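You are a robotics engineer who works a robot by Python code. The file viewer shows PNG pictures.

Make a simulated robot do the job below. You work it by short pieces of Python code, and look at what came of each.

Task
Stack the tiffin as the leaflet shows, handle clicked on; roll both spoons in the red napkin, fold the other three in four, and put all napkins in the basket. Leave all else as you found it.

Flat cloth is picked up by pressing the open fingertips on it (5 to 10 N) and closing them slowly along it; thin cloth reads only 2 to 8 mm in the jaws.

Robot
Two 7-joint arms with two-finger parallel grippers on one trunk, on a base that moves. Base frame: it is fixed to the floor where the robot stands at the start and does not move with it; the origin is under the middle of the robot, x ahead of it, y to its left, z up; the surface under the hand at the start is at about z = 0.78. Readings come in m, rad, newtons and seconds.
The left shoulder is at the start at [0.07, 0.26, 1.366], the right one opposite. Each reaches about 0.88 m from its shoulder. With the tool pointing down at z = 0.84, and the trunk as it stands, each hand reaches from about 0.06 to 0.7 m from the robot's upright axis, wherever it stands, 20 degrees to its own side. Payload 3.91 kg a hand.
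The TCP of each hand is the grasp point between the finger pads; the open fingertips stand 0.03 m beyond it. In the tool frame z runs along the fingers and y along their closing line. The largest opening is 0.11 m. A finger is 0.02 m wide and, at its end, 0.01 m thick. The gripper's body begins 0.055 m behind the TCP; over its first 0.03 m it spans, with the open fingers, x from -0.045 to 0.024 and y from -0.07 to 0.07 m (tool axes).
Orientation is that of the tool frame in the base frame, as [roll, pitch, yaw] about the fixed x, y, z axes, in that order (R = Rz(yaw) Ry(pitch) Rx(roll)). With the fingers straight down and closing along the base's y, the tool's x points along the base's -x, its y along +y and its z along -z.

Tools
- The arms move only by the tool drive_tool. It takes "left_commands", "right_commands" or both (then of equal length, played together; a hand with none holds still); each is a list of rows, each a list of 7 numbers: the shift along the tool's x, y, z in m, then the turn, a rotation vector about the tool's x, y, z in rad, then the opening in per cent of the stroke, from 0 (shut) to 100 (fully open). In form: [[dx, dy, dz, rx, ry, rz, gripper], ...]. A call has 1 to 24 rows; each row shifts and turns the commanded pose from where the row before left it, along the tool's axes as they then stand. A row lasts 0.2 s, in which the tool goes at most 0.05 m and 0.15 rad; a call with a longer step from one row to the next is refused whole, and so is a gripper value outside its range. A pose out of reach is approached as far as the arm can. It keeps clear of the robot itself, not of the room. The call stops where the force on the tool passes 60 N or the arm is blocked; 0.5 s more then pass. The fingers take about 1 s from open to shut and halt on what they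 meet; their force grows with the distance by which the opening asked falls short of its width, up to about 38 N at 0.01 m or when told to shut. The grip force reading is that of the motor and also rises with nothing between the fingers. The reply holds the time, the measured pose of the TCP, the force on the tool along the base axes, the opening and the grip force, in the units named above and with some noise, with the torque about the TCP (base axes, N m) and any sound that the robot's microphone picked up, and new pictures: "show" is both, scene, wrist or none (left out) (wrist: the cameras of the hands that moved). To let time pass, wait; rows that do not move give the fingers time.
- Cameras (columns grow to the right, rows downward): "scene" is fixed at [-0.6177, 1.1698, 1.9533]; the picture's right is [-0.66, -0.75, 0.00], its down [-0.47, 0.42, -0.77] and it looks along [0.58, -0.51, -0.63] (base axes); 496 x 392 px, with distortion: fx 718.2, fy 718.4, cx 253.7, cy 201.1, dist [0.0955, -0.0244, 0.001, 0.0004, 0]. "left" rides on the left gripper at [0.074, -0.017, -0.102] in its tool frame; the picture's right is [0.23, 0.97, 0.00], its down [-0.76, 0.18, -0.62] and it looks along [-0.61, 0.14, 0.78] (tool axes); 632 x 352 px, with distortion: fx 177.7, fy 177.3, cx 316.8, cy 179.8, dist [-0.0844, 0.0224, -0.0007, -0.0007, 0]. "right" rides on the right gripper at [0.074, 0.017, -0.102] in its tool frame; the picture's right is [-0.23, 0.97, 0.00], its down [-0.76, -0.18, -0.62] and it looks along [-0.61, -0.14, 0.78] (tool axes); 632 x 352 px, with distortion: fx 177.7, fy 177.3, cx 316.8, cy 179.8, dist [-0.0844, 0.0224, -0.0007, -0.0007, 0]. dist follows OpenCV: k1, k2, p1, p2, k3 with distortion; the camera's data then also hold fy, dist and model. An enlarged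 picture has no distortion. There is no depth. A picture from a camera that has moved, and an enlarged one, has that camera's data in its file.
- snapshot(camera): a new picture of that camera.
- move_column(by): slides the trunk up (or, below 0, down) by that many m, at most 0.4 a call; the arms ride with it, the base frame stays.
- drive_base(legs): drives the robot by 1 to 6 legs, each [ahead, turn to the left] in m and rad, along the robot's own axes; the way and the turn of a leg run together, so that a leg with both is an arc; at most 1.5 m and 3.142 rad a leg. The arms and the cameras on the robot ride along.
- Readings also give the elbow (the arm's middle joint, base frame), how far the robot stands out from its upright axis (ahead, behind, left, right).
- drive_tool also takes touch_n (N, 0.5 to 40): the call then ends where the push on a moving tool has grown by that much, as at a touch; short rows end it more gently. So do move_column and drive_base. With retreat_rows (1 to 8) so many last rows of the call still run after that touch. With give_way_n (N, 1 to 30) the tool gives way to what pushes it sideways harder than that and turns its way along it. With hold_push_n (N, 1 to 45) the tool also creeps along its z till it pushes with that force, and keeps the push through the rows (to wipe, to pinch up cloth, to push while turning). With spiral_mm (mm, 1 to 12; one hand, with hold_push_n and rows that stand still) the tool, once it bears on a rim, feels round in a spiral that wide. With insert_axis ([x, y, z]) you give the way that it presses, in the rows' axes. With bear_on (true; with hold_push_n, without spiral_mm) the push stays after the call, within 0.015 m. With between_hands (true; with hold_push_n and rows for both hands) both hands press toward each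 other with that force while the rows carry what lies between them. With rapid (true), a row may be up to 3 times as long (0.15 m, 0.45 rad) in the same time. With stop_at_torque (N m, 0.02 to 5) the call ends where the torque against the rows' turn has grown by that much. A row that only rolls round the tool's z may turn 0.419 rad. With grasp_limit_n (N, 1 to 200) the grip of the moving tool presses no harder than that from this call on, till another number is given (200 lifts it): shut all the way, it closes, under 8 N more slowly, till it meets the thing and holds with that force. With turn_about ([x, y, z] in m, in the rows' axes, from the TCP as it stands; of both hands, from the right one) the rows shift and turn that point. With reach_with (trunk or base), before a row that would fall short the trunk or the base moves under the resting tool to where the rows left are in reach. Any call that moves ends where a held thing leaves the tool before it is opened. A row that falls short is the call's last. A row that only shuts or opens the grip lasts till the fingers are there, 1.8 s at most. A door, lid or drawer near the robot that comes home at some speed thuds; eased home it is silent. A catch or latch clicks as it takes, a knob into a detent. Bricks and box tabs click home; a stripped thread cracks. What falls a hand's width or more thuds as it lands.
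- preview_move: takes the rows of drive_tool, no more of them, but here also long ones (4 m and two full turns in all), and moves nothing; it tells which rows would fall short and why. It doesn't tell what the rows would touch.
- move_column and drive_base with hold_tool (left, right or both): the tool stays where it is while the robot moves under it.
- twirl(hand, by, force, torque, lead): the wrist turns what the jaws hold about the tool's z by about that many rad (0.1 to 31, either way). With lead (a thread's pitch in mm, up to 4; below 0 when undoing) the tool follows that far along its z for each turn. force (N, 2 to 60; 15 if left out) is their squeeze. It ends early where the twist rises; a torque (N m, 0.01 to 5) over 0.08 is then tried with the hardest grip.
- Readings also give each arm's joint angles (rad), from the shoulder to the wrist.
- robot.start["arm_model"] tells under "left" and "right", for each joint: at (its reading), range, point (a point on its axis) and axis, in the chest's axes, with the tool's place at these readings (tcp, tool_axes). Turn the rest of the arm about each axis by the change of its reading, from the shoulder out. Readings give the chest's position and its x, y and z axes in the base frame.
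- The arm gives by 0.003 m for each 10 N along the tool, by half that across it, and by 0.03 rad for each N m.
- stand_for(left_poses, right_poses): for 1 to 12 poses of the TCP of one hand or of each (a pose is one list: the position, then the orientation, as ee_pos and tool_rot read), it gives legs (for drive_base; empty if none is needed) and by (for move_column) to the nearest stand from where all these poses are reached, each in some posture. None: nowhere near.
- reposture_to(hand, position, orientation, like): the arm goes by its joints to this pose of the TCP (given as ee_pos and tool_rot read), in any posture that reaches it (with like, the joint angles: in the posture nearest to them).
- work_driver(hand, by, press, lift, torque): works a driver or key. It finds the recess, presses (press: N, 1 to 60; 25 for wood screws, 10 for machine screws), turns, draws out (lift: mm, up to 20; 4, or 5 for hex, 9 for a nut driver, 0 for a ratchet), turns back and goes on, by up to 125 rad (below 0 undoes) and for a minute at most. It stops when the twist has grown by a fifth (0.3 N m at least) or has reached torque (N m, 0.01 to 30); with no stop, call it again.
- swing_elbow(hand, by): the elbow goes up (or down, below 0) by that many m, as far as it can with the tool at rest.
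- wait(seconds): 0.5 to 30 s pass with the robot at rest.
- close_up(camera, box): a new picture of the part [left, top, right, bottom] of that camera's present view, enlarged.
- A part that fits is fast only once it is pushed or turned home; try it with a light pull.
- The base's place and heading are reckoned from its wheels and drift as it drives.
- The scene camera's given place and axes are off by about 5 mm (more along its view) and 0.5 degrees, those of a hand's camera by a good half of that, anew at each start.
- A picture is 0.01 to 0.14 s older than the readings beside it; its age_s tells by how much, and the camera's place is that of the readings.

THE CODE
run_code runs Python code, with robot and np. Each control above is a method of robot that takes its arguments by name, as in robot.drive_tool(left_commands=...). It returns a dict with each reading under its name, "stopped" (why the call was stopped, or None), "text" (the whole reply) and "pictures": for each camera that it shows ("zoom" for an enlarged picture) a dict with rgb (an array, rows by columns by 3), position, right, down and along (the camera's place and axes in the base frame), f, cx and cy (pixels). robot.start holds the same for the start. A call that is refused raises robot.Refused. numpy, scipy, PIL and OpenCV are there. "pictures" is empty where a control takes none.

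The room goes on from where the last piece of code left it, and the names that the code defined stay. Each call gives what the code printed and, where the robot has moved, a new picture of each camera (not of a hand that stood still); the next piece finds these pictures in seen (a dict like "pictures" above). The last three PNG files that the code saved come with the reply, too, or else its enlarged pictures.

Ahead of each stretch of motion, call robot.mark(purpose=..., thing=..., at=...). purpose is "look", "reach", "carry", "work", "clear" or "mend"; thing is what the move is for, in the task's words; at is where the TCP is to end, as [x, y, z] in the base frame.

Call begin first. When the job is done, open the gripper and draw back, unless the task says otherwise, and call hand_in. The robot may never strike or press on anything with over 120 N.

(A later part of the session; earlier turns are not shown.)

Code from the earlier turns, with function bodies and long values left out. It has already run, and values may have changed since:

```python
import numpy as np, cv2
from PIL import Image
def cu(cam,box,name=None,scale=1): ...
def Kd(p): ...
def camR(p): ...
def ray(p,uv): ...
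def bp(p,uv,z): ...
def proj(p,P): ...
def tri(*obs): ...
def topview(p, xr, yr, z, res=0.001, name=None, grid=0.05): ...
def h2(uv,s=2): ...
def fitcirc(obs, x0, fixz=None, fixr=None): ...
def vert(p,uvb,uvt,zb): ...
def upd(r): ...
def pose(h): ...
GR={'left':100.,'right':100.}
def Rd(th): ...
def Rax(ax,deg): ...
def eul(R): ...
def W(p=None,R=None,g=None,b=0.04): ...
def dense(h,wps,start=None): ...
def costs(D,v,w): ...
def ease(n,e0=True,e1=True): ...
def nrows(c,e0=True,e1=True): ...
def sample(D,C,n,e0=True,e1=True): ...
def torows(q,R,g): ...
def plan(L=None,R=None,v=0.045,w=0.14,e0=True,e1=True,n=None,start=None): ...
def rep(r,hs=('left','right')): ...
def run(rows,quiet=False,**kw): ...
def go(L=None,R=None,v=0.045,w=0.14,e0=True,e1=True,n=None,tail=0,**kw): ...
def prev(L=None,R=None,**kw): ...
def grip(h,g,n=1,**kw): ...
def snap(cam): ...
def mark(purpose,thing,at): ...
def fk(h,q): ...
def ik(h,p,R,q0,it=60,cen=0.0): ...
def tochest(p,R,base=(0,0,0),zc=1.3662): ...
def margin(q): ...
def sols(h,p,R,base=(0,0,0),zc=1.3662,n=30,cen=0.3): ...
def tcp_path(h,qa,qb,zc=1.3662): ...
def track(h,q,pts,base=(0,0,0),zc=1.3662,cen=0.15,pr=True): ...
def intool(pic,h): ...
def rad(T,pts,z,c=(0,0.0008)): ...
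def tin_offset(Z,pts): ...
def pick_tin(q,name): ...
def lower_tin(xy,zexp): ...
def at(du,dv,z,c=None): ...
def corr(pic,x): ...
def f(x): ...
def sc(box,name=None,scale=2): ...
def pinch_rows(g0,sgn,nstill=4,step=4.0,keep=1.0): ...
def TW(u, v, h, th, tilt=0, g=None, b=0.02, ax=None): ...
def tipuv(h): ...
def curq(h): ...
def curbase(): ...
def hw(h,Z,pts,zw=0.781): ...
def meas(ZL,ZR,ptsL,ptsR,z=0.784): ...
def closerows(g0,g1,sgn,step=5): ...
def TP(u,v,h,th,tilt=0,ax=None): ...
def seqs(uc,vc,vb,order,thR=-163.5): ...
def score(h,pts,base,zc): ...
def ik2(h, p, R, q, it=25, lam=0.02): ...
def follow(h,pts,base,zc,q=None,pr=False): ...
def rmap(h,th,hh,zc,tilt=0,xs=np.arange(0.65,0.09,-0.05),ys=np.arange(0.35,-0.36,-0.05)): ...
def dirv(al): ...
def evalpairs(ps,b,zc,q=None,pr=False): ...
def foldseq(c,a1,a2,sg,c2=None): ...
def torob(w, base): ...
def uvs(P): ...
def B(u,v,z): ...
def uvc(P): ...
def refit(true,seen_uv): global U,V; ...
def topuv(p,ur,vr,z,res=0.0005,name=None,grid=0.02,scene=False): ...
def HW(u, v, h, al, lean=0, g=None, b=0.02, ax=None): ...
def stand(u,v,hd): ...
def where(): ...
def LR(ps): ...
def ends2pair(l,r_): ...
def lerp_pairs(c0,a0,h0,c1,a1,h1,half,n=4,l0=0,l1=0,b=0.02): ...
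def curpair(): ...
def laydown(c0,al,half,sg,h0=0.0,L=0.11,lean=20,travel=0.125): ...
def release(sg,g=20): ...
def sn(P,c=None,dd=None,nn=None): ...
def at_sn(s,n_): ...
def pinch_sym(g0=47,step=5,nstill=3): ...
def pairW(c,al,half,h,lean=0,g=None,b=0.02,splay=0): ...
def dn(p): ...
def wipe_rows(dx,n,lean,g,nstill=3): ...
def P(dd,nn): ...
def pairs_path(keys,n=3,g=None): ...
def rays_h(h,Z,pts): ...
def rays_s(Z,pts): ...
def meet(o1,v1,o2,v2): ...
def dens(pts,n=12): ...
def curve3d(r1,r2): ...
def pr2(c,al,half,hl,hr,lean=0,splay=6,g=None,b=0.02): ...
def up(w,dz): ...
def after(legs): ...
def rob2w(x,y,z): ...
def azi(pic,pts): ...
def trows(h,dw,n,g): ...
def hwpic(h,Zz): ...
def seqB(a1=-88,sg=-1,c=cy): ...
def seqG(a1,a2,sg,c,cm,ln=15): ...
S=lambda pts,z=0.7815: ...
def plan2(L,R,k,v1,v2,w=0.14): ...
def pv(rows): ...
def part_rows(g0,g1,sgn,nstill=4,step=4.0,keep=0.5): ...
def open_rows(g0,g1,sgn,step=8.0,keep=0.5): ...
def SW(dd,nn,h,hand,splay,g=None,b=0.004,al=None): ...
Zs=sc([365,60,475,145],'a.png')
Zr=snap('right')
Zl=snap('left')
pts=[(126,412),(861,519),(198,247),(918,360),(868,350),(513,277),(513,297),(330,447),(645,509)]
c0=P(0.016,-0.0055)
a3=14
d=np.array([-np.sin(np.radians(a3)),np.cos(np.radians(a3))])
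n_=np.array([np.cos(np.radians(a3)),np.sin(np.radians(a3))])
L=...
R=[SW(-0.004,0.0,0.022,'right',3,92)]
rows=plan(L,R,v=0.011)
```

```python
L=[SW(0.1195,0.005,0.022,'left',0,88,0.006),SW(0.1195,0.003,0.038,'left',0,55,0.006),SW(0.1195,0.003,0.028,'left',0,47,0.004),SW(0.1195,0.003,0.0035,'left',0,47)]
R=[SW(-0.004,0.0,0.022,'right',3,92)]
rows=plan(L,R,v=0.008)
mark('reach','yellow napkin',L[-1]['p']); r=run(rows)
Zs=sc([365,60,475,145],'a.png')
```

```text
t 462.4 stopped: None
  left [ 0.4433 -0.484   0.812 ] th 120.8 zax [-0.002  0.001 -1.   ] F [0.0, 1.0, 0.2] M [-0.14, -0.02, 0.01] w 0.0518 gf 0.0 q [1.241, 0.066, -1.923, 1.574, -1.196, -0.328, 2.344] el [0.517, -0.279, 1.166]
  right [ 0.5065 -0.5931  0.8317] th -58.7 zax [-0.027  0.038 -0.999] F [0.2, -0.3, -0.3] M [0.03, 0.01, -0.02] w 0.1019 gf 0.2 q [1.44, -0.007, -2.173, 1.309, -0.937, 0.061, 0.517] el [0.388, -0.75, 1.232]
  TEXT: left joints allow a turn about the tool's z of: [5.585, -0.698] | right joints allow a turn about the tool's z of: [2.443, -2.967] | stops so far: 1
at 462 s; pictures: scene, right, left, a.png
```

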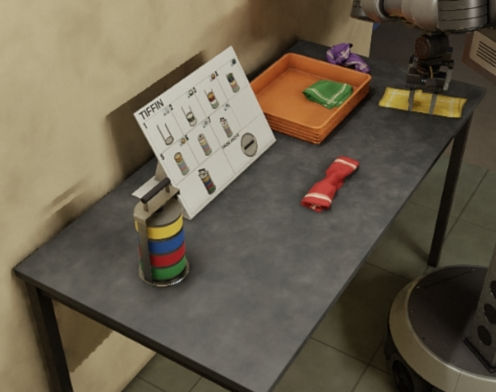

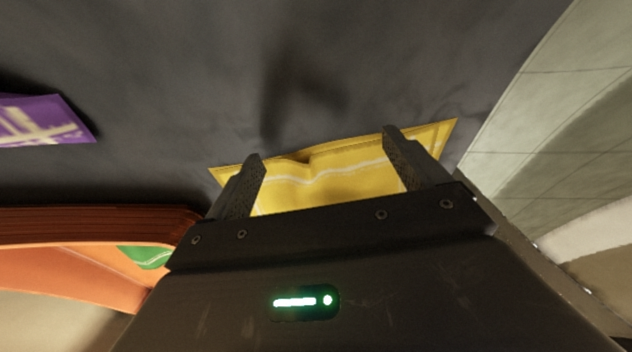

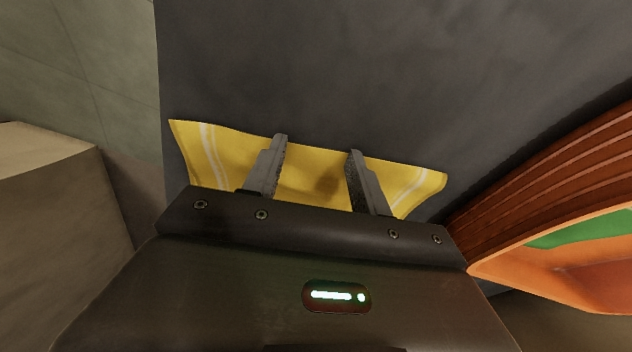

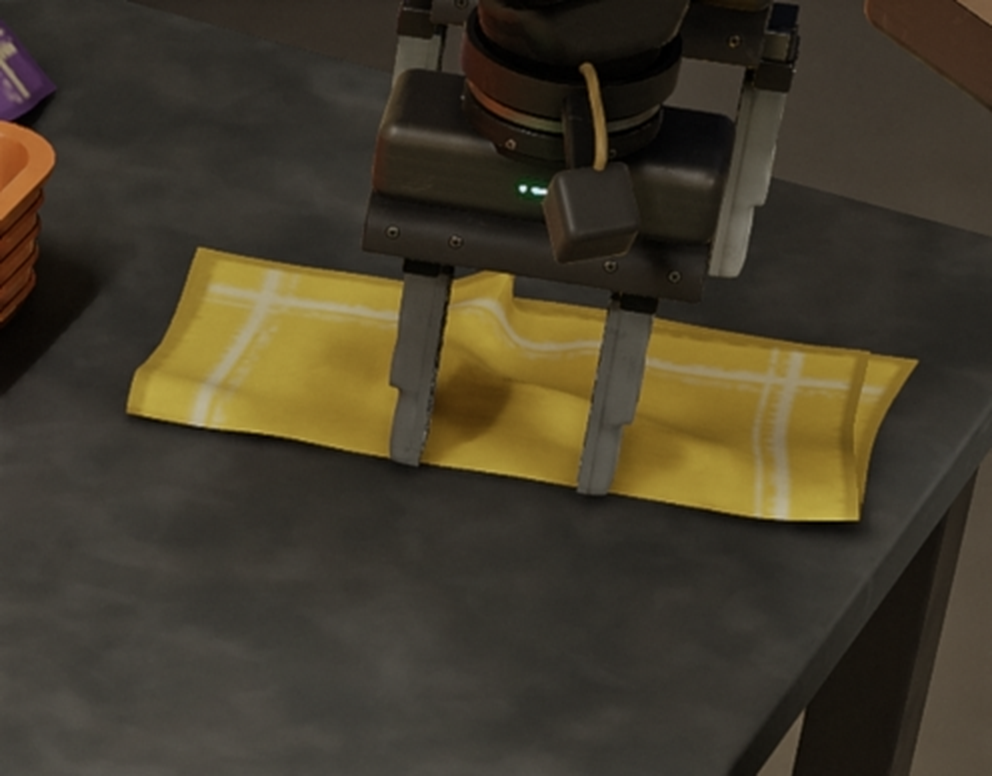

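```python
mark('work','yellow napkin',pose('left')[0])
r=run({'left':pinch_rows(47,+1,3,keep=0.5)},hold_push_n=6.5)
Zs=sc([365,60,475,145],'a.png')
Zr=cu('right',[170,60,490,240],'b.png',2)
print(dn(tipuv('left')),tipuv('left'))
```

```text
t 466.3 stopped: None
  left [ 0.4533 -0.4787  0.8115] th 120.8 zax [-0.005  0.002 -1.   ] F [-1.0, 0.5, 5.6] M [-0.13, -0.02, 0.0] w 0.0025 gf 20.2 q [1.243, 0.087, -1.92, 1.559, -1.189, -0.316, 2.307] el [0.519, -0.272, 1.167]
  TEXT: left joints allow a turn about the tool's z of: [5.585, -0.698] | stops so far: 1
[[0.1192 0.0135]] [ 0.3141 -0.5852  0.0015]
at 466 s; pictures: scene, left, a.png, b.png
```

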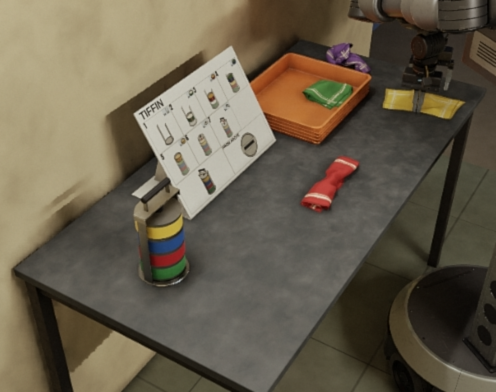

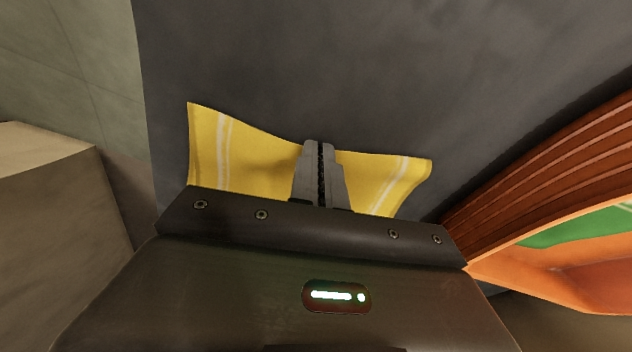

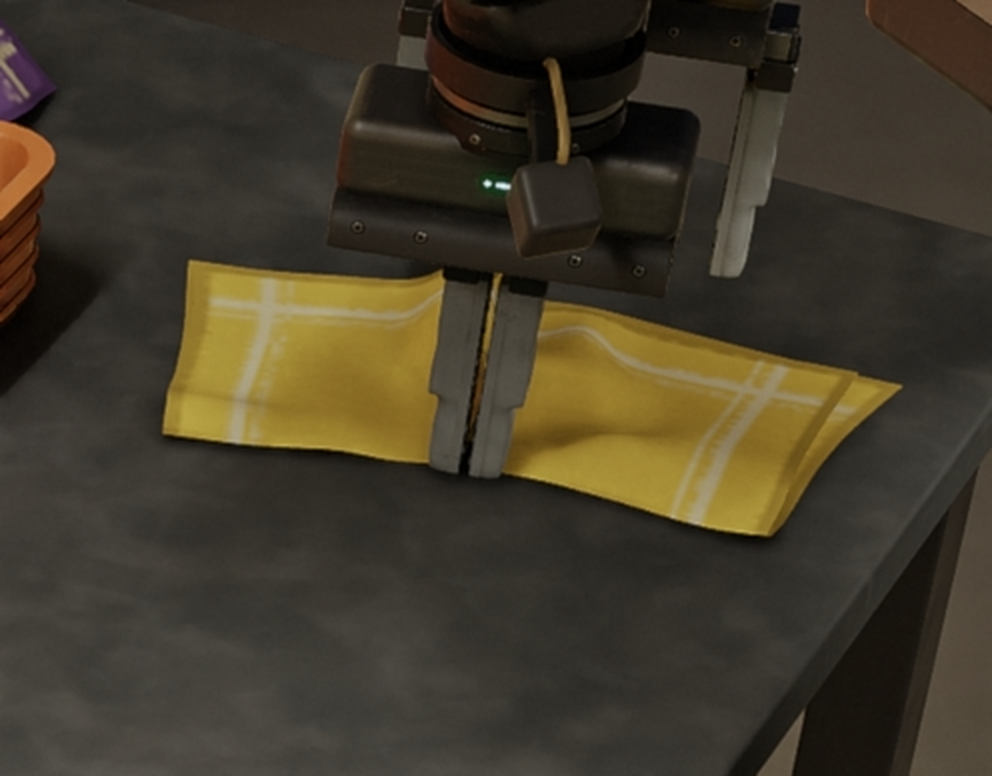

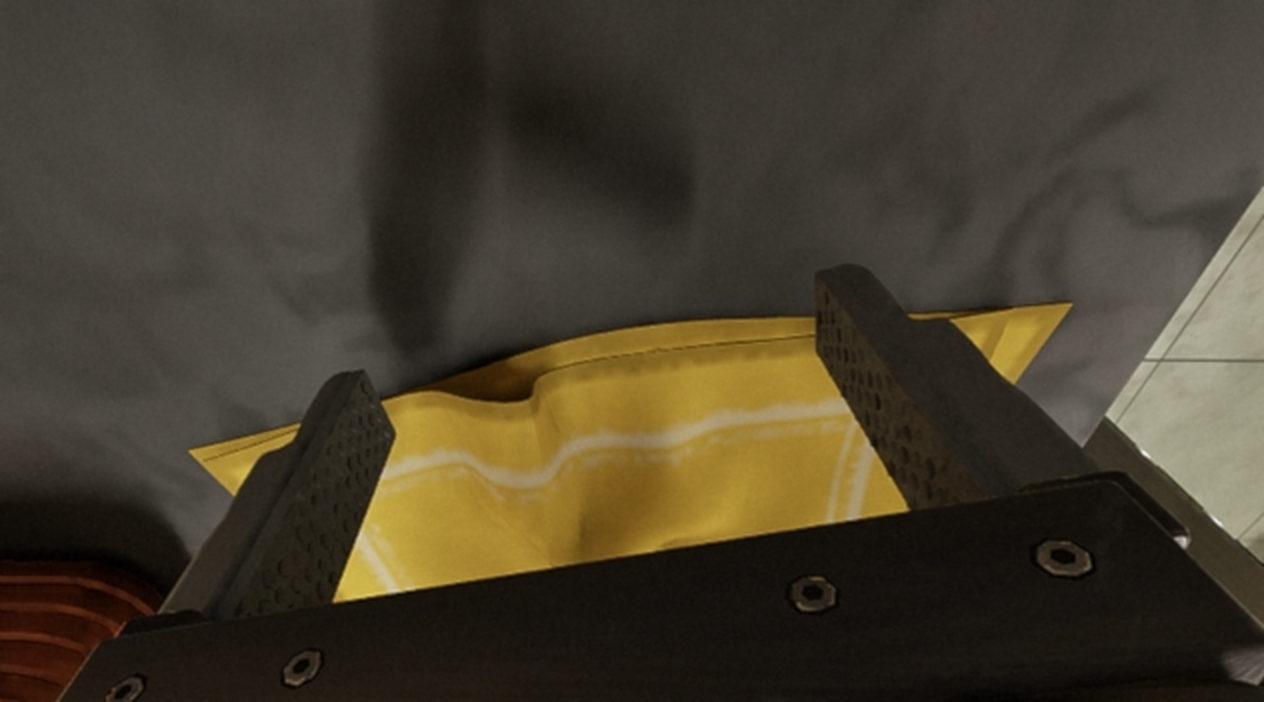

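```python
print('lower',dn(hw('right',Zr,[(189,451),(300,423),(420,388),(540,347),(640,325),(720,320),(810,317),(1073,303)],0.781)))
print('top',dn(hw('right',Zr,[(203,460),(290,432),(400,396),(620,355),(720,344),(810,334)],0.782)))
print(dn(uvs(bp(Zs,h2([(163,433),(771,536),(189,261),(902,386),(858,373)]),0.782))))
print(dn(tipuv('right')),tipuv('right'))
```

```text
lower [[ 0.0105  0.1252]
 [ 0.0086  0.0877]
 [ 0.0053  0.0494]
 [ 0.0005  0.0135]
 [ 0.0002 -0.0134]
 [ 0.0035 -0.0338]
 [ 0.008  -0.0565]
 [ 0.0195 -0.1221]]
top [[ 0.0139  0.1223]
 [ 0.0103  0.0915]
 [ 0.0059  0.0554]
 [ 0.0072 -0.0068]
 [ 0.01   -0.0331]
 [ 0.0124 -0.0563]]
[[ 0.1334  0.1148]
 [ 0.1345 -0.0896]
 [ 0.0149  0.1261]
 [ 0.0222 -0.1227]
 [ 0.0181 -0.1074]]
[[-0.0043 -0.0007]] [ 0.3302 -0.7084  0.022 ]
at 466 s; pictures: none, as the robot has not moved
```

```python
L=[SW(0.118,0.008,0.022,'left',8,0)]
R=[SW(0.012,0.001,0.022,'right',0,92)]
rows=plan(L,R,v=0.008,w=0.05)
if pv(rows):
    mark('work','yellow napkin',L[-1]['p']); r=run(rows)
Zs=sc([365,60,475,145],'a.png')
Zr=cu('right',[170,60,490,240],'b.png',2)
print(dn(tipuv('left')),tipuv('left'))
```

```text
5 rows; every row is in reach
t 467.7 stopped: None
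  left [ 0.4477 -0.4779  0.8289] th 121.2 zax [ 0.071 -0.113 -0.991] F [0.0, 0.6, -0.1] M [-0.08, -0.02, 0.0] w 0.0025 gf 20.3 q [1.251, 0.155, -1.904, 1.735, -1.143, -0.473, 2.375] el [0.527, -0.247, 1.17]
  right [ 0.4982 -0.5765  0.8317] th -58.8 zax [ 0.     0.006 -1.   ] F [0.2, -0.4, -0.1] M [0.04, 0.01, -0.02] w 0.1019 gf 0.2 q [1.436, -0.04, -2.166, 1.353, -0.962, -0.01, 0.583] el [0.39, -0.738, 1.231]
  TEXT: left joints allow a turn about the tool's z of: [5.585, -0.698] | right joints allow a turn about the tool's z of: [2.618, -3.84] | stops so far: 1
[[0.1186 0.0093]] [ 0.3101 -0.5867  0.0192]
at 468 s; pictures: scene, right, left, a.png, b.png
```

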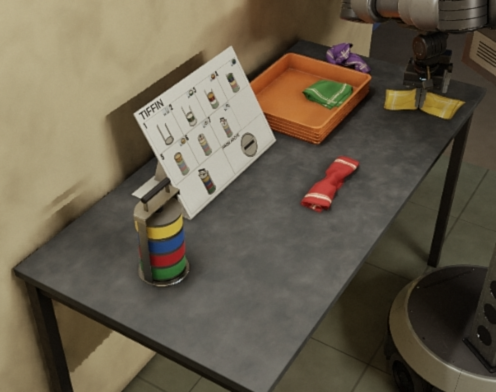

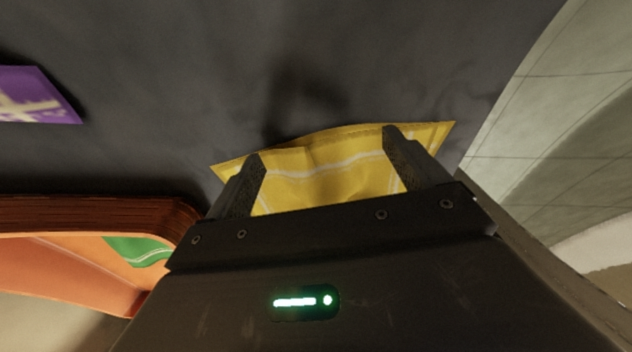

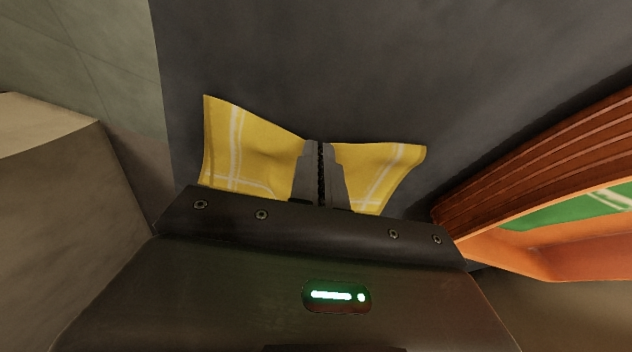

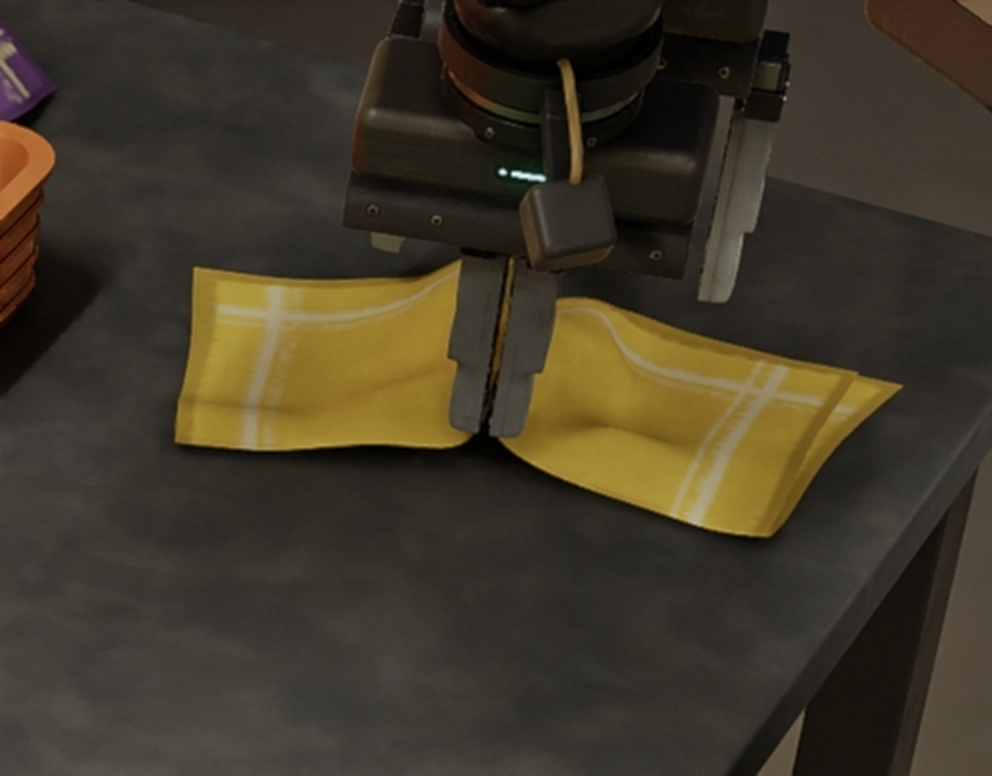

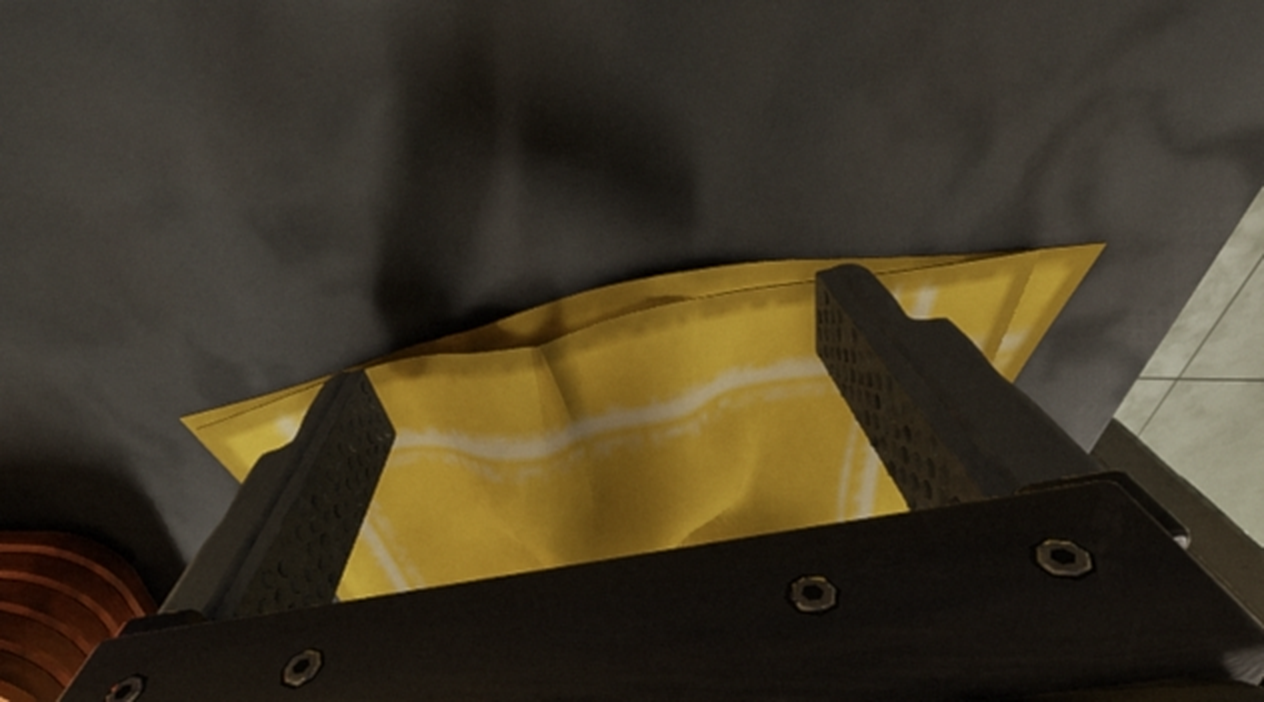

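```python
print('lower',dn(hw('right',Zr,[(180,417),(320,377),(400,350),(480,325),(640,275),(760,258),(900,256),(1105,243)],0.781)))
print('top',dn(hw('right',Zr,[(197,428),(330,381),(400,361),(700,298),(810,283),(950,263)],0.782)))
R=[SW(0.017,0.0,0.0035,'right',0,92)]
mark('reach','yellow napkin',R[-1]['p']); r=run(plan(None,R,v=0.009),quiet=True)
mark('work','yellow napkin',R[-1]['p'])
r=run({'right':part_rows(92,60,-1,3,keep=0.0)},hold_push_n=6.0)
Zs=sc([365,60,475,145],'a.png')
Zr=cu('right',[170,60,490,240],'b.png',2)
print(dn(tipuv('right')),tipuv('right'))
```

```text
lower [[ 0.0144  0.1227]
 [ 0.0113  0.077 ]
 [ 0.0085  0.0523]
 [ 0.0064  0.0292]
 [ 0.0024 -0.0134]
 [ 0.0048 -0.0422]
 [ 0.0118 -0.075 ]
 [ 0.0194 -0.1219]]
top [[ 0.0185  0.1193]
 [ 0.0126  0.0743]
 [ 0.0111  0.0532]
 [ 0.0112 -0.0269]
 [ 0.0134 -0.0536]
 [ 0.0158 -0.0864]]
t 482.6 stopped: None
  right [ 0.4952 -0.5736  0.8118] th -58.8 zax [ 0.002 -0.001 -1.   ] F [0.4, 0.2, 6.3] M [0.0, 0.08, -0.03] w 0.0641 gf 0.4 q [1.391, -0.054, -2.176, 1.306, -0.951, -0.03, 0.562] el [0.388, -0.732, 1.214]
  TEXT: right joints allow a turn about the tool's z of: [2.793, -3.84] | stops so far: 1
[[0.0161 0.0004]] [ 0.3263 -0.6884  0.0018]
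at 483 s; pictures: scene, right, a.png, b.png
```

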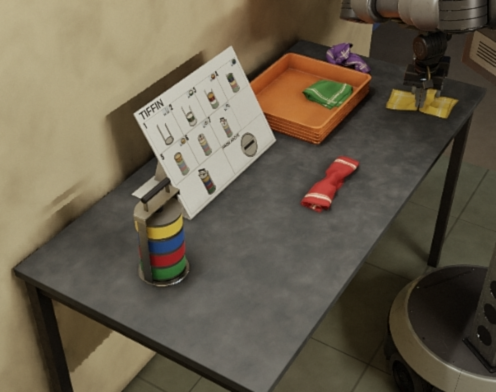

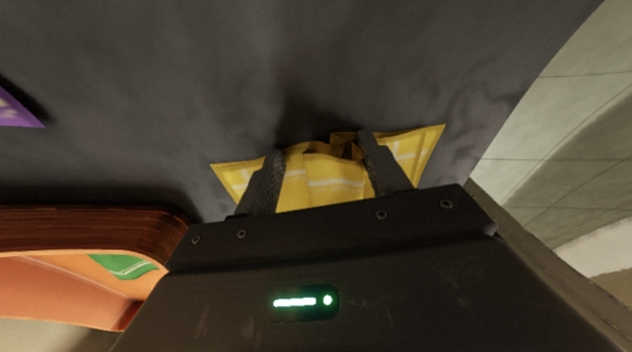

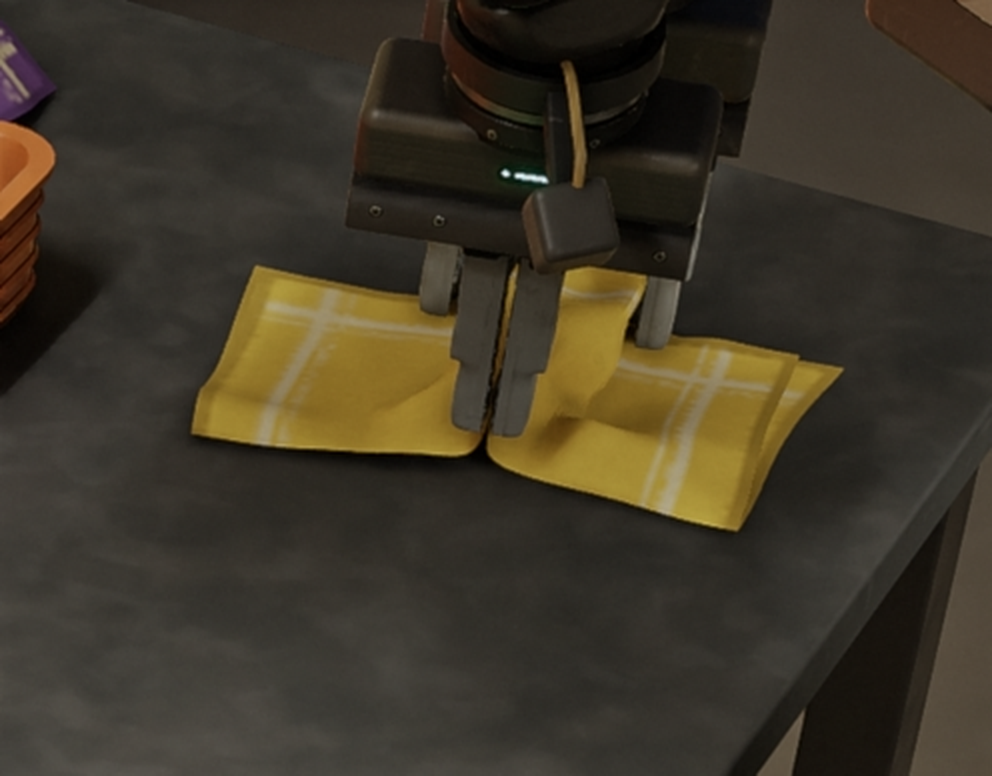

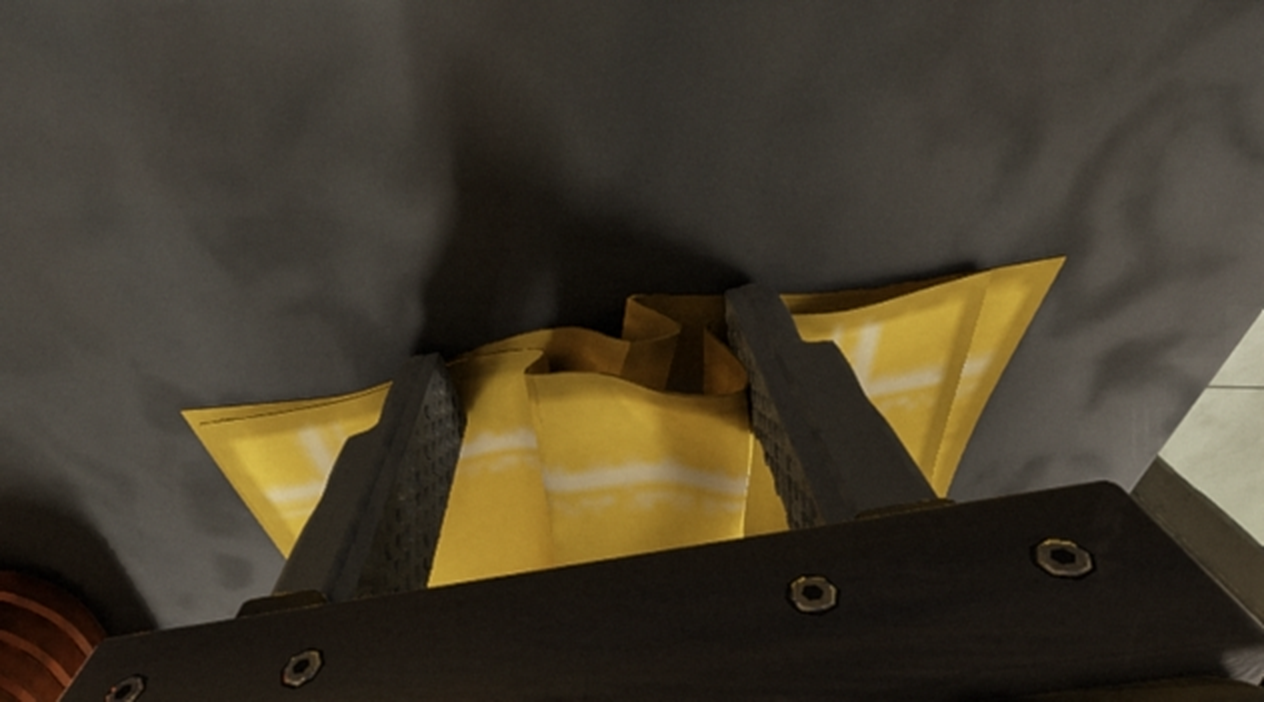

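```python
r=run({'right':pinch_rows(60,-1,0,step=5.0,keep=0.25)},hold_push_n=5.0)
Zs=sc([365,60,475,145],'a.png')
Zr=cu('right',[170,60,490,240],'b.png',2)
print(dn(tipuv('right')),tipuv('right'))
```

```text
t 492.4 stopped: None
  right [ 0.5019 -0.5696  0.8119] th -58.7 zax [ 0.002 -0.001 -1.   ] F [-1.0, -0.8, 4.9] M [0.03, 0.05, -0.02] w 0.0032 gf 17.2 q [1.388, -0.073, -2.171, 1.267, -0.958, -0.012, 0.545] el [0.389, -0.725, 1.213]
  TEXT: right joints allow a turn about the tool's z of: [2.793, -3.665] | stops so far: 1
[[0.0161 0.0082]] [ 0.3339 -0.6865  0.0019]
at 492 s; pictures: scene, right, a.png, b.png
```

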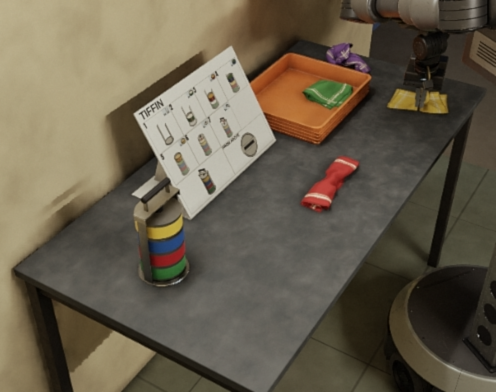

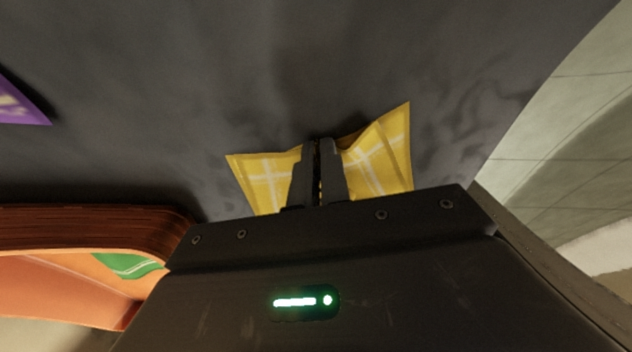

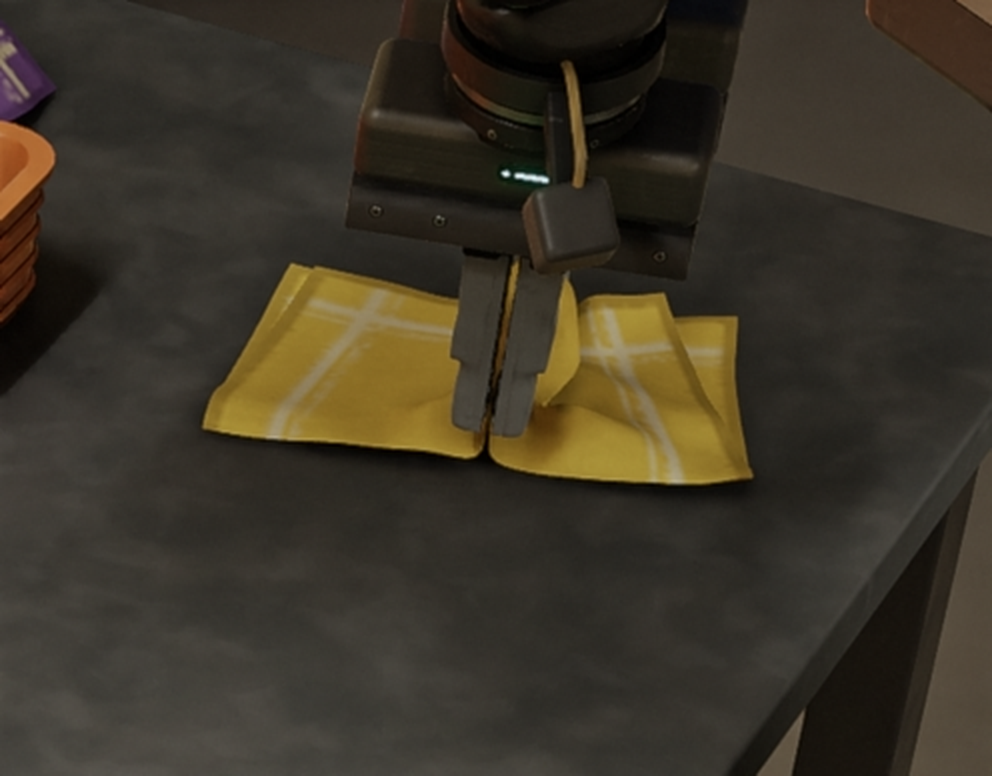

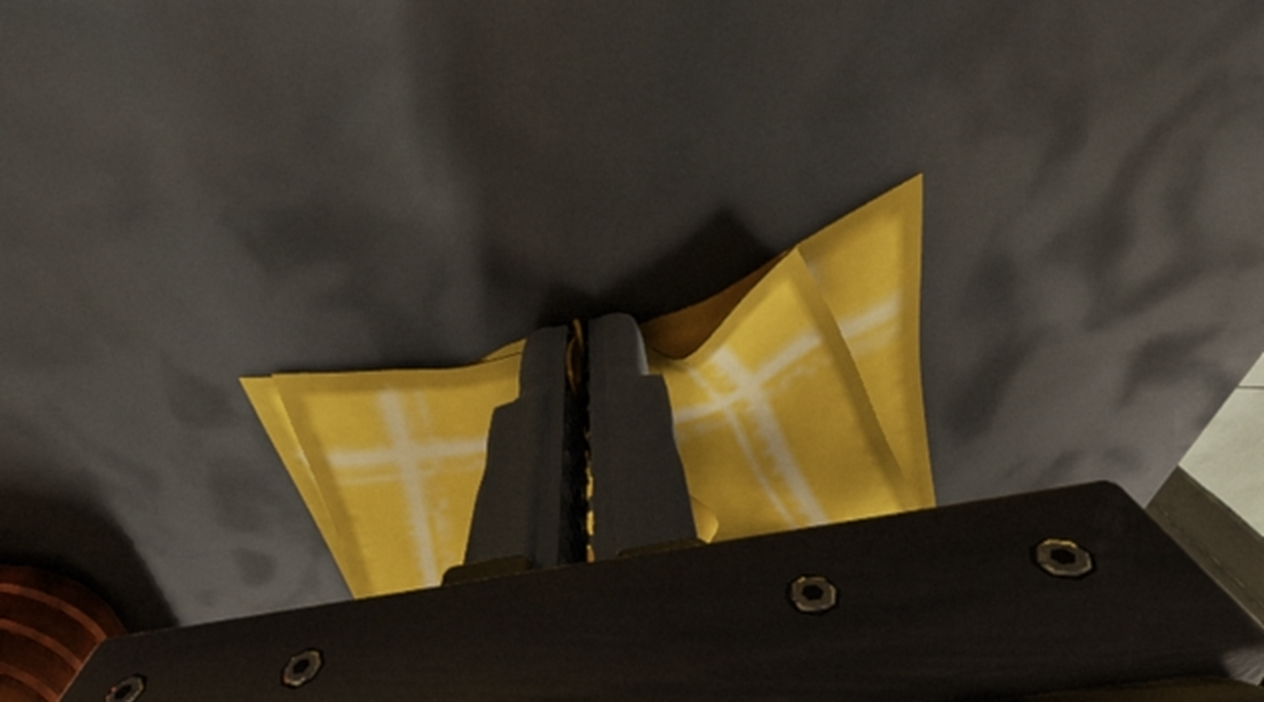

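```python
L=[SW(0.119,0.009,0.06,'left',7,0,0.01),SW(0.120,0.009,0.135,'left',6,0)]
R=[SW(0.015,0.009,0.038,'right',3,0,0.01),SW(0.014,0.009,0.112,'right',6,0)]
rows=plan(L,R,v=0.014,w=0.05)
if pv(rows):
    mark('carry','yellow napkin',R[-1]['p']); r=run(rows)
Zs=sc([375,35,485,130],'a.png')
Zr=cu('right',[200,60,440,240],'b.png',2)
Zl=cu('left',[200,60,440,240],'c.png',2)
```

```text
10 rows; every row is in reach
t 494.8 stopped: None
  left [ 0.4485 -0.478   0.944 ] th 121.4 zax [ 0.052 -0.091 -0.994] F [0.2, -0.2, -0.1] M [-0.07, -0.05, 0.0] w 0.0025 gf 20.0 q [1.56, 0.133, -1.904, 1.965, -1.211, -0.229, 2.653] el [0.546, -0.263, 1.284]
  right [ 0.5053 -0.5737  0.9194] th -58.9 zax [-0.058  0.083 -0.995] F [-0.3, 0.4, -0.2] M [0.0, 0.0, -0.03] w 0.0032 gf 17.2 q [1.576, 0.035, -2.028, 1.461, -1.065, 0.14, 0.599] el [0.39, -0.765, 1.286]
  TEXT: left joints allow a turn about the tool's z of: [3.142, -0.349] | right joints allow a turn about the tool's z of: [2.443, -3.84] | stops so far: 1
at 495 s; pictures: scene, right, left, a.png, b.png, c.png
```

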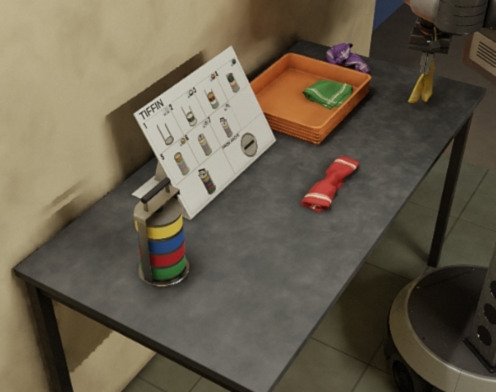

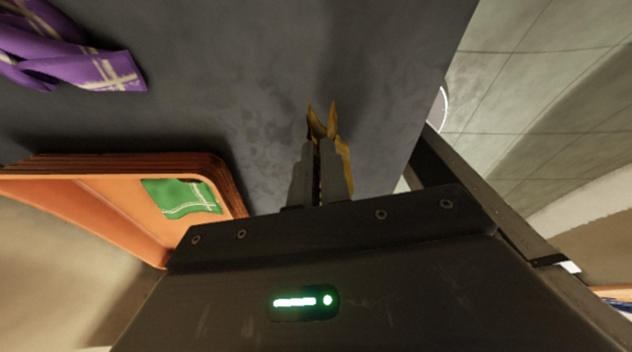

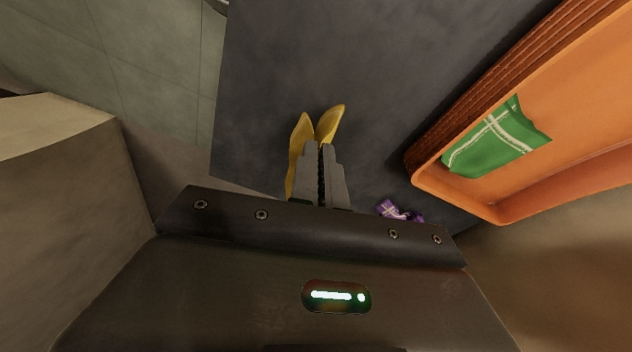

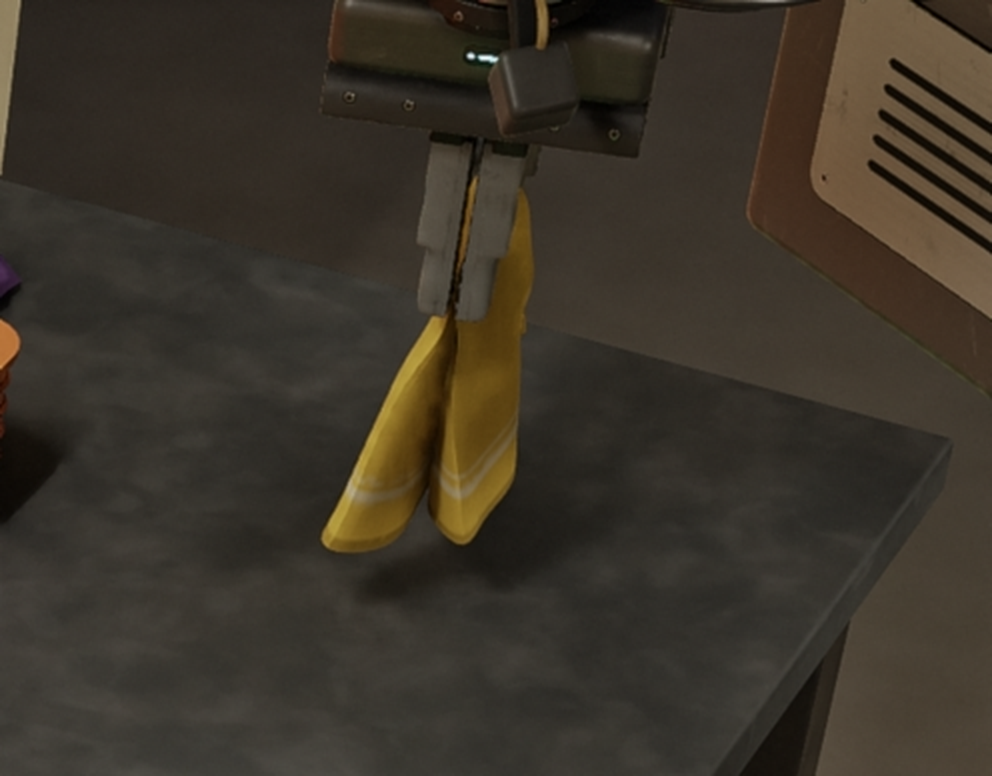

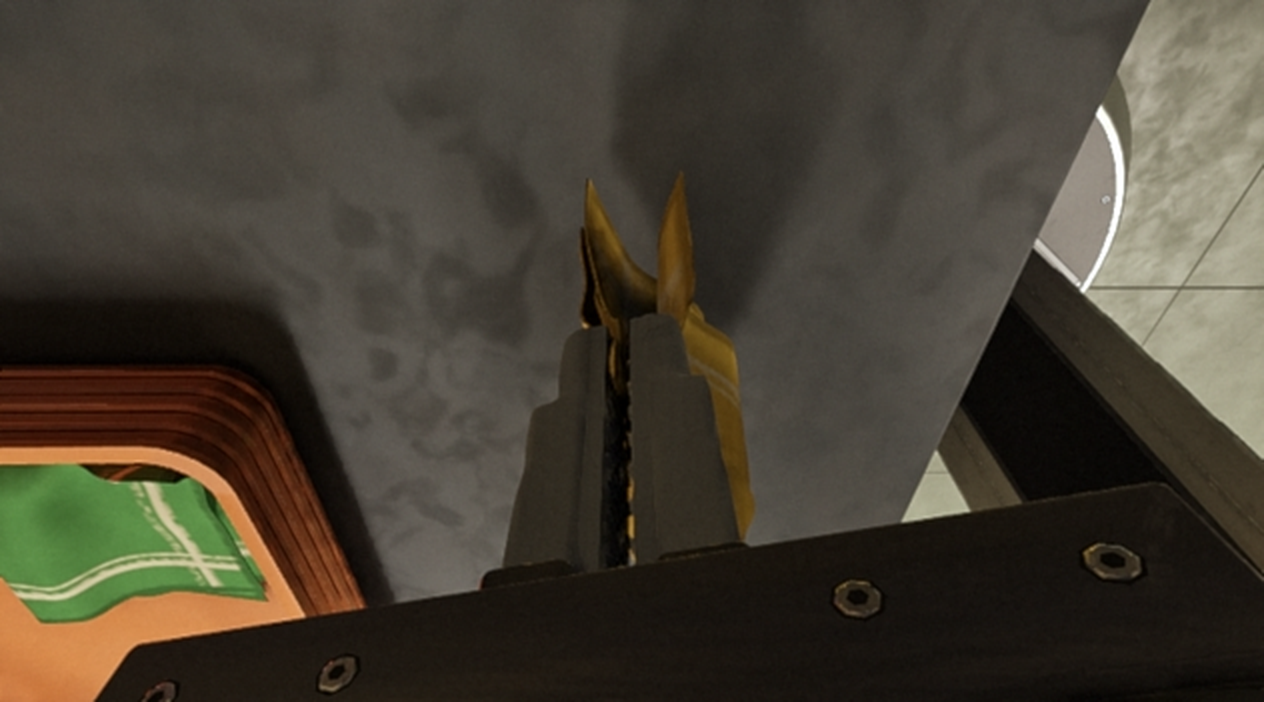

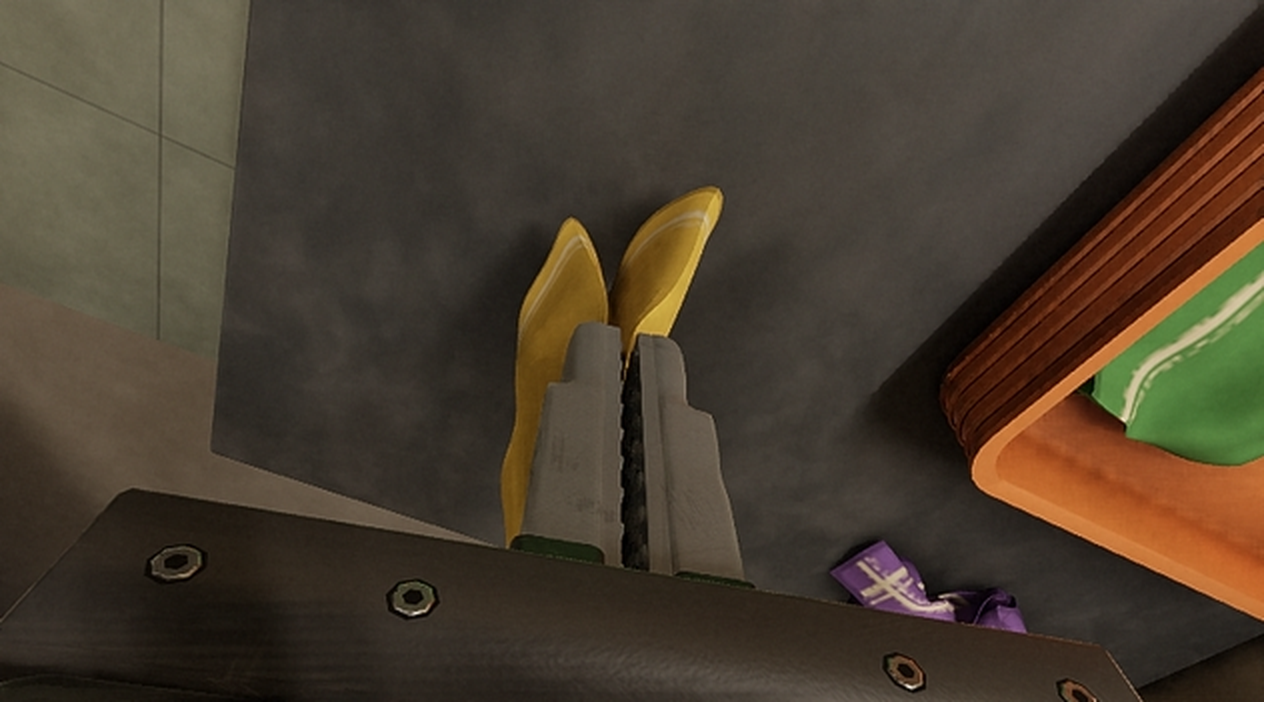

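```python
def pr3(c,al,half,hl,hr,lean=0,sl=6,sr=6,du=0.0,g=None,b=0.02):
    return (pairW(c,al,half,hl,lean,g,b,sl)[0],pairW(np.array(c)+du*dirv(al),al,half,hr,lean,g,b,sr)[1])
print(where(), after([[0.215,0.56]]), curpair())
```

```text
[ -0.062  -0.384 -34.486   1.298] (np.float64(0.1393025250880572), np.float64(-0.4511329826256303), np.float64(-2.400363472673892)) (array([ 0.3227, -0.6374]), np.float64(13.429925155902348), np.float64(0.052559108424092935))
at 495 s; pictures: none, as the robot has not moved
```

```python
vc=-0.388
def ykeys(vc,sl=2,sr=10,H=0.0):
    return [pr3((0.43,vc),0,0.0535,0.126,0.103,0,sl,sr),
      pr3((0.485,vc),0,0.0535,0.120,0.097,3,sl,sr,-0.001),
      pr3((0.515,vc),0,0.0535,0.104,0.082,7,sl,sr,-0.003),
      pr3((0.538,vc),0,0.0535,0.080+H,0.059+H,11,sl,sr,-0.006),
      pr3((0.568,vc),0,0.0535,0.048+H,0.033+H,16,sl,sr,-0.015),
      pr3((0.602,vc),0,0.0535,0.031+H,0.024+H,21,sl,sr,-0.021),
      pr3((0.632,vc),0,0.0535,0.022+H,0.020+H,25,sl,sr,-0.023)]
K=ykeys(vc)
legs=[[0.215,0.56]]; bs=stand(*after(legs))
pre=(torob(K[0][0],bs),torob(K[0][1],bs))
print([uvc(w['p']) for w in pre])
cb,zc=curbase()
mid=pr3((0.275,-0.56),-9,0.053,0.131,0.108,0,4,8)
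q={h:curq(h) for h in ('left','right')}
print(evalpairs([mid,pre],cb,zc,q))
q2={h:follow(h,[(p[i]['p'],p[i]['R']) for p in (mid,pre)],cb,zc,q[h],True)[1] for i,h in enumerate(('left','right'))}
print(evalpairs(K,bs,zc,q2,True))
rows=plan([mid[0],pre[0]],[mid[1],pre[1]],v=0.03,w=0.11); pv(rows)
```

```text
[array([[ 0.2468, -0.4386,  0.936 ]]), array([[ 0.1867, -0.5345,  0.9125]])]
[[0.27 0.06]
 [0.45 0.29]]
left [ 0.284 -0.506  0.941] [ 1.67  0.15 -2.12  2.24 -1.03 -0.29  2.43] e 0.0000 el [0.45 0.29 0.02]
left [ 0.247 -0.439  0.936] [ 1.64  0.1  -2.2   2.46 -1.06 -0.44  2.26] e 0.0001 el [0.45 0.27 0.01]
right [ 0.266 -0.616  0.918] [ 1.56  0.05 -2.    1.84 -1.02 -0.09  1.31] e 0.0000 el [ 0.45 -0.25 -0.02]
right [ 0.187 -0.535  0.913] [ 1.5  -0.11 -2.02  2.14 -1.07 -0.39  2.11] e 0.0000 el [ 0.44 -0.19 -0.04]
left [ 0.43  -0.333  0.936] [ 1.64  0.1  -2.2   2.46 -1.06 -0.44  2.26] e 0.0001 el [0.45 0.27 0.01]
left [ 0.487 -0.333  0.93 ] [ 1.64  0.25 -2.14  2.25 -1.04 -0.25  1.94] e 0.0000 el [0.44 0.33 0.01]
left [ 0.519 -0.333  0.914] [ 1.6   0.3  -2.12  2.08 -1.02 -0.12  1.75] e 0.0000 el [ 0.44  0.35 -0.01]
left [ 0.544 -0.333  0.889] [ 1.54  0.3  -2.12  1.9  -1.01 -0.    1.59] e 0.0000 el [ 0.44  0.35 -0.03]
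left [ 0.576 -0.333  0.857] [ 1.47  0.27 -2.12  1.63 -1.02  0.15  1.4 ] e 0.0000 el [ 0.44  0.33 -0.05]
left [ 0.613 -0.333  0.839] [ 1.43  0.19 -2.15  1.34 -1.05  0.35  1.22] e 0.0000 el [ 0.44  0.3  -0.07]
left [ 0.645 -0.333  0.829] [ 1.39  0.07 -2.21  1.01 -1.1   0.56  1.04] e 0.0000 el [ 0.44  0.26 -0.09]
right [ 0.43  -0.447  0.913] [ 1.5  -0.11 -2.02  2.14 -1.07 -0.39  2.11] e 0.0000 el [ 0.44 -0.19 -0.04]
right [ 0.486 -0.447  0.907] [ 1.48 -0.01 -1.98  1.95 -1.03 -0.23  1.86] e 0.0000 el [ 0.45 -0.23 -0.05]
right [ 0.516 -0.447  0.891] [ 1.44  0.02 -1.96  1.79 -1.02 -0.11  1.69] e 0.0000 el [ 0.44 -0.24 -0.06]
right [ 0.538 -0.447  0.868] [ 1.39  0.02 -1.95  1.61 -1.02 -0.    1.54] e 0.0000 el [ 0.44 -0.24 -0.08]
right [ 0.561 -0.447  0.841] [ 1.33 -0.02 -1.96  1.37 -1.03  0.15  1.38] e 0.0000 el [ 0.43 -0.23 -0.1 ]
right [ 0.592 -0.447  0.832] [ 1.33 -0.1  -2.03  1.1  -1.04  0.38  1.25] e 0.0000 el [ 0.43 -0.19 -0.1 ]
right [ 0.621 -0.447  0.827] [ 1.31 -0.24 -2.19  0.75 -1.05  0.67  1.1 ] e 0.0001 el [ 0.42 -0.15 -0.11]
[[0.06 0.26 0.43 0.45 0.45 0.42 0.35]
 [0.29 0.39 0.42 0.42 0.38 0.3  0.17]]
10 rows; every row is in reach
at 495 s; pictures: scene
```

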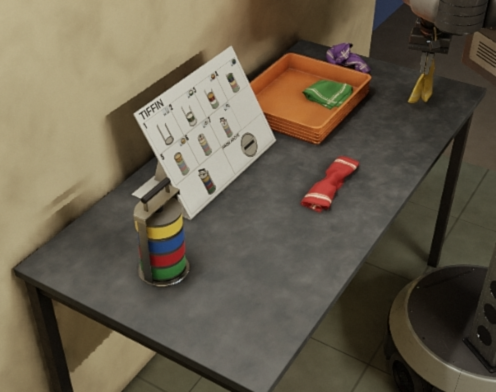

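```python
K[0]=pr3((0.447,vc),0,0.0535,0.126,0.103,0,3,10)
pre=(torob(K[0][0],bs),torob(K[0][1],bs))
rows=plan([mid[0],pre[0]],[mid[1],pre[1]],v=0.028,w=0.10)
if pv(rows):
    mark('carry','yellow napkin',K[0][1]['p']); r=run(rows)
    if not r['stopped']:
        r=upd(robot.drive_base(legs=legs)); rep(r); print(where())
Zs=sc([280,30,400,140],'a.png')
Zr=snap('right'); Image.fromarray(Zr['rgb']).resize((1264,704),Image.LANCZOS).save('b.png')
Zl=snap('left'); Image.fromarray(Zl['rgb']).resize((1264,704),Image.LANCZOS).save('c.png')
```

```text
10 rows; every row is in reach
t 497.9 stopped: None
  left [ 0.3625 -0.3618  0.9376] th 75.0 zax [-0.019 -0.048 -0.999] F [-0.4, -1.3, 0.1] M [-0.08, -0.01, 0.03] w 0.0025 gf 20.3 q [1.574, 0.213, -2.068, 2.419, -1.176, -0.387, 2.164] el [0.553, -0.231, 1.285]
  right [ 0.3338 -0.4713  0.9134] th -105.0 zax [ 0.04   0.172 -0.984] F [0.7, 1.4, -0.7] M [0.03, 0.03, 0.0] w 0.0032 gf 16.3 q [1.419, -0.04, -1.911, 2.086, -1.182, -0.374, 2.021] el [0.391, -0.735, 1.231]
  TEXT: left joints allow a turn about the tool's z of: [5.061, -0.873] | right joints allow a turn about the tool's z of: [0.873, -5.061] | stops so far: 1
t 500.7 stopped: None
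  left [ 0.5017 -0.1951  0.9374] th 107.9 zax [ 0.014 -0.047 -0.999] F [0.0, -0.1, 0.0] M [-0.08, -0.06, 0.0] w 0.0025 gf 19.8 q [1.573, 0.208, -2.07, 2.421, -1.182, -0.393, 2.171] el [0.592, 0.018, 1.284]
  right [ 0.5372 -0.3023  0.9132] th -72.1 zax [-0.057  0.173 -0.983] F [0.1, 0.6, -0.5] M [0.0, 0.04, -0.04] w 0.0032 gf 16.2 q [1.417, -0.037, -1.911, 2.087, -1.182, -0.382, 2.021] el [0.729, -0.493, 1.23]
  TEXT: stops so far: 1
[ 0.138 -0.451 -1.627  1.298]
at 501 s; pictures: scene, right, left, a.png, b.png, c.png
```

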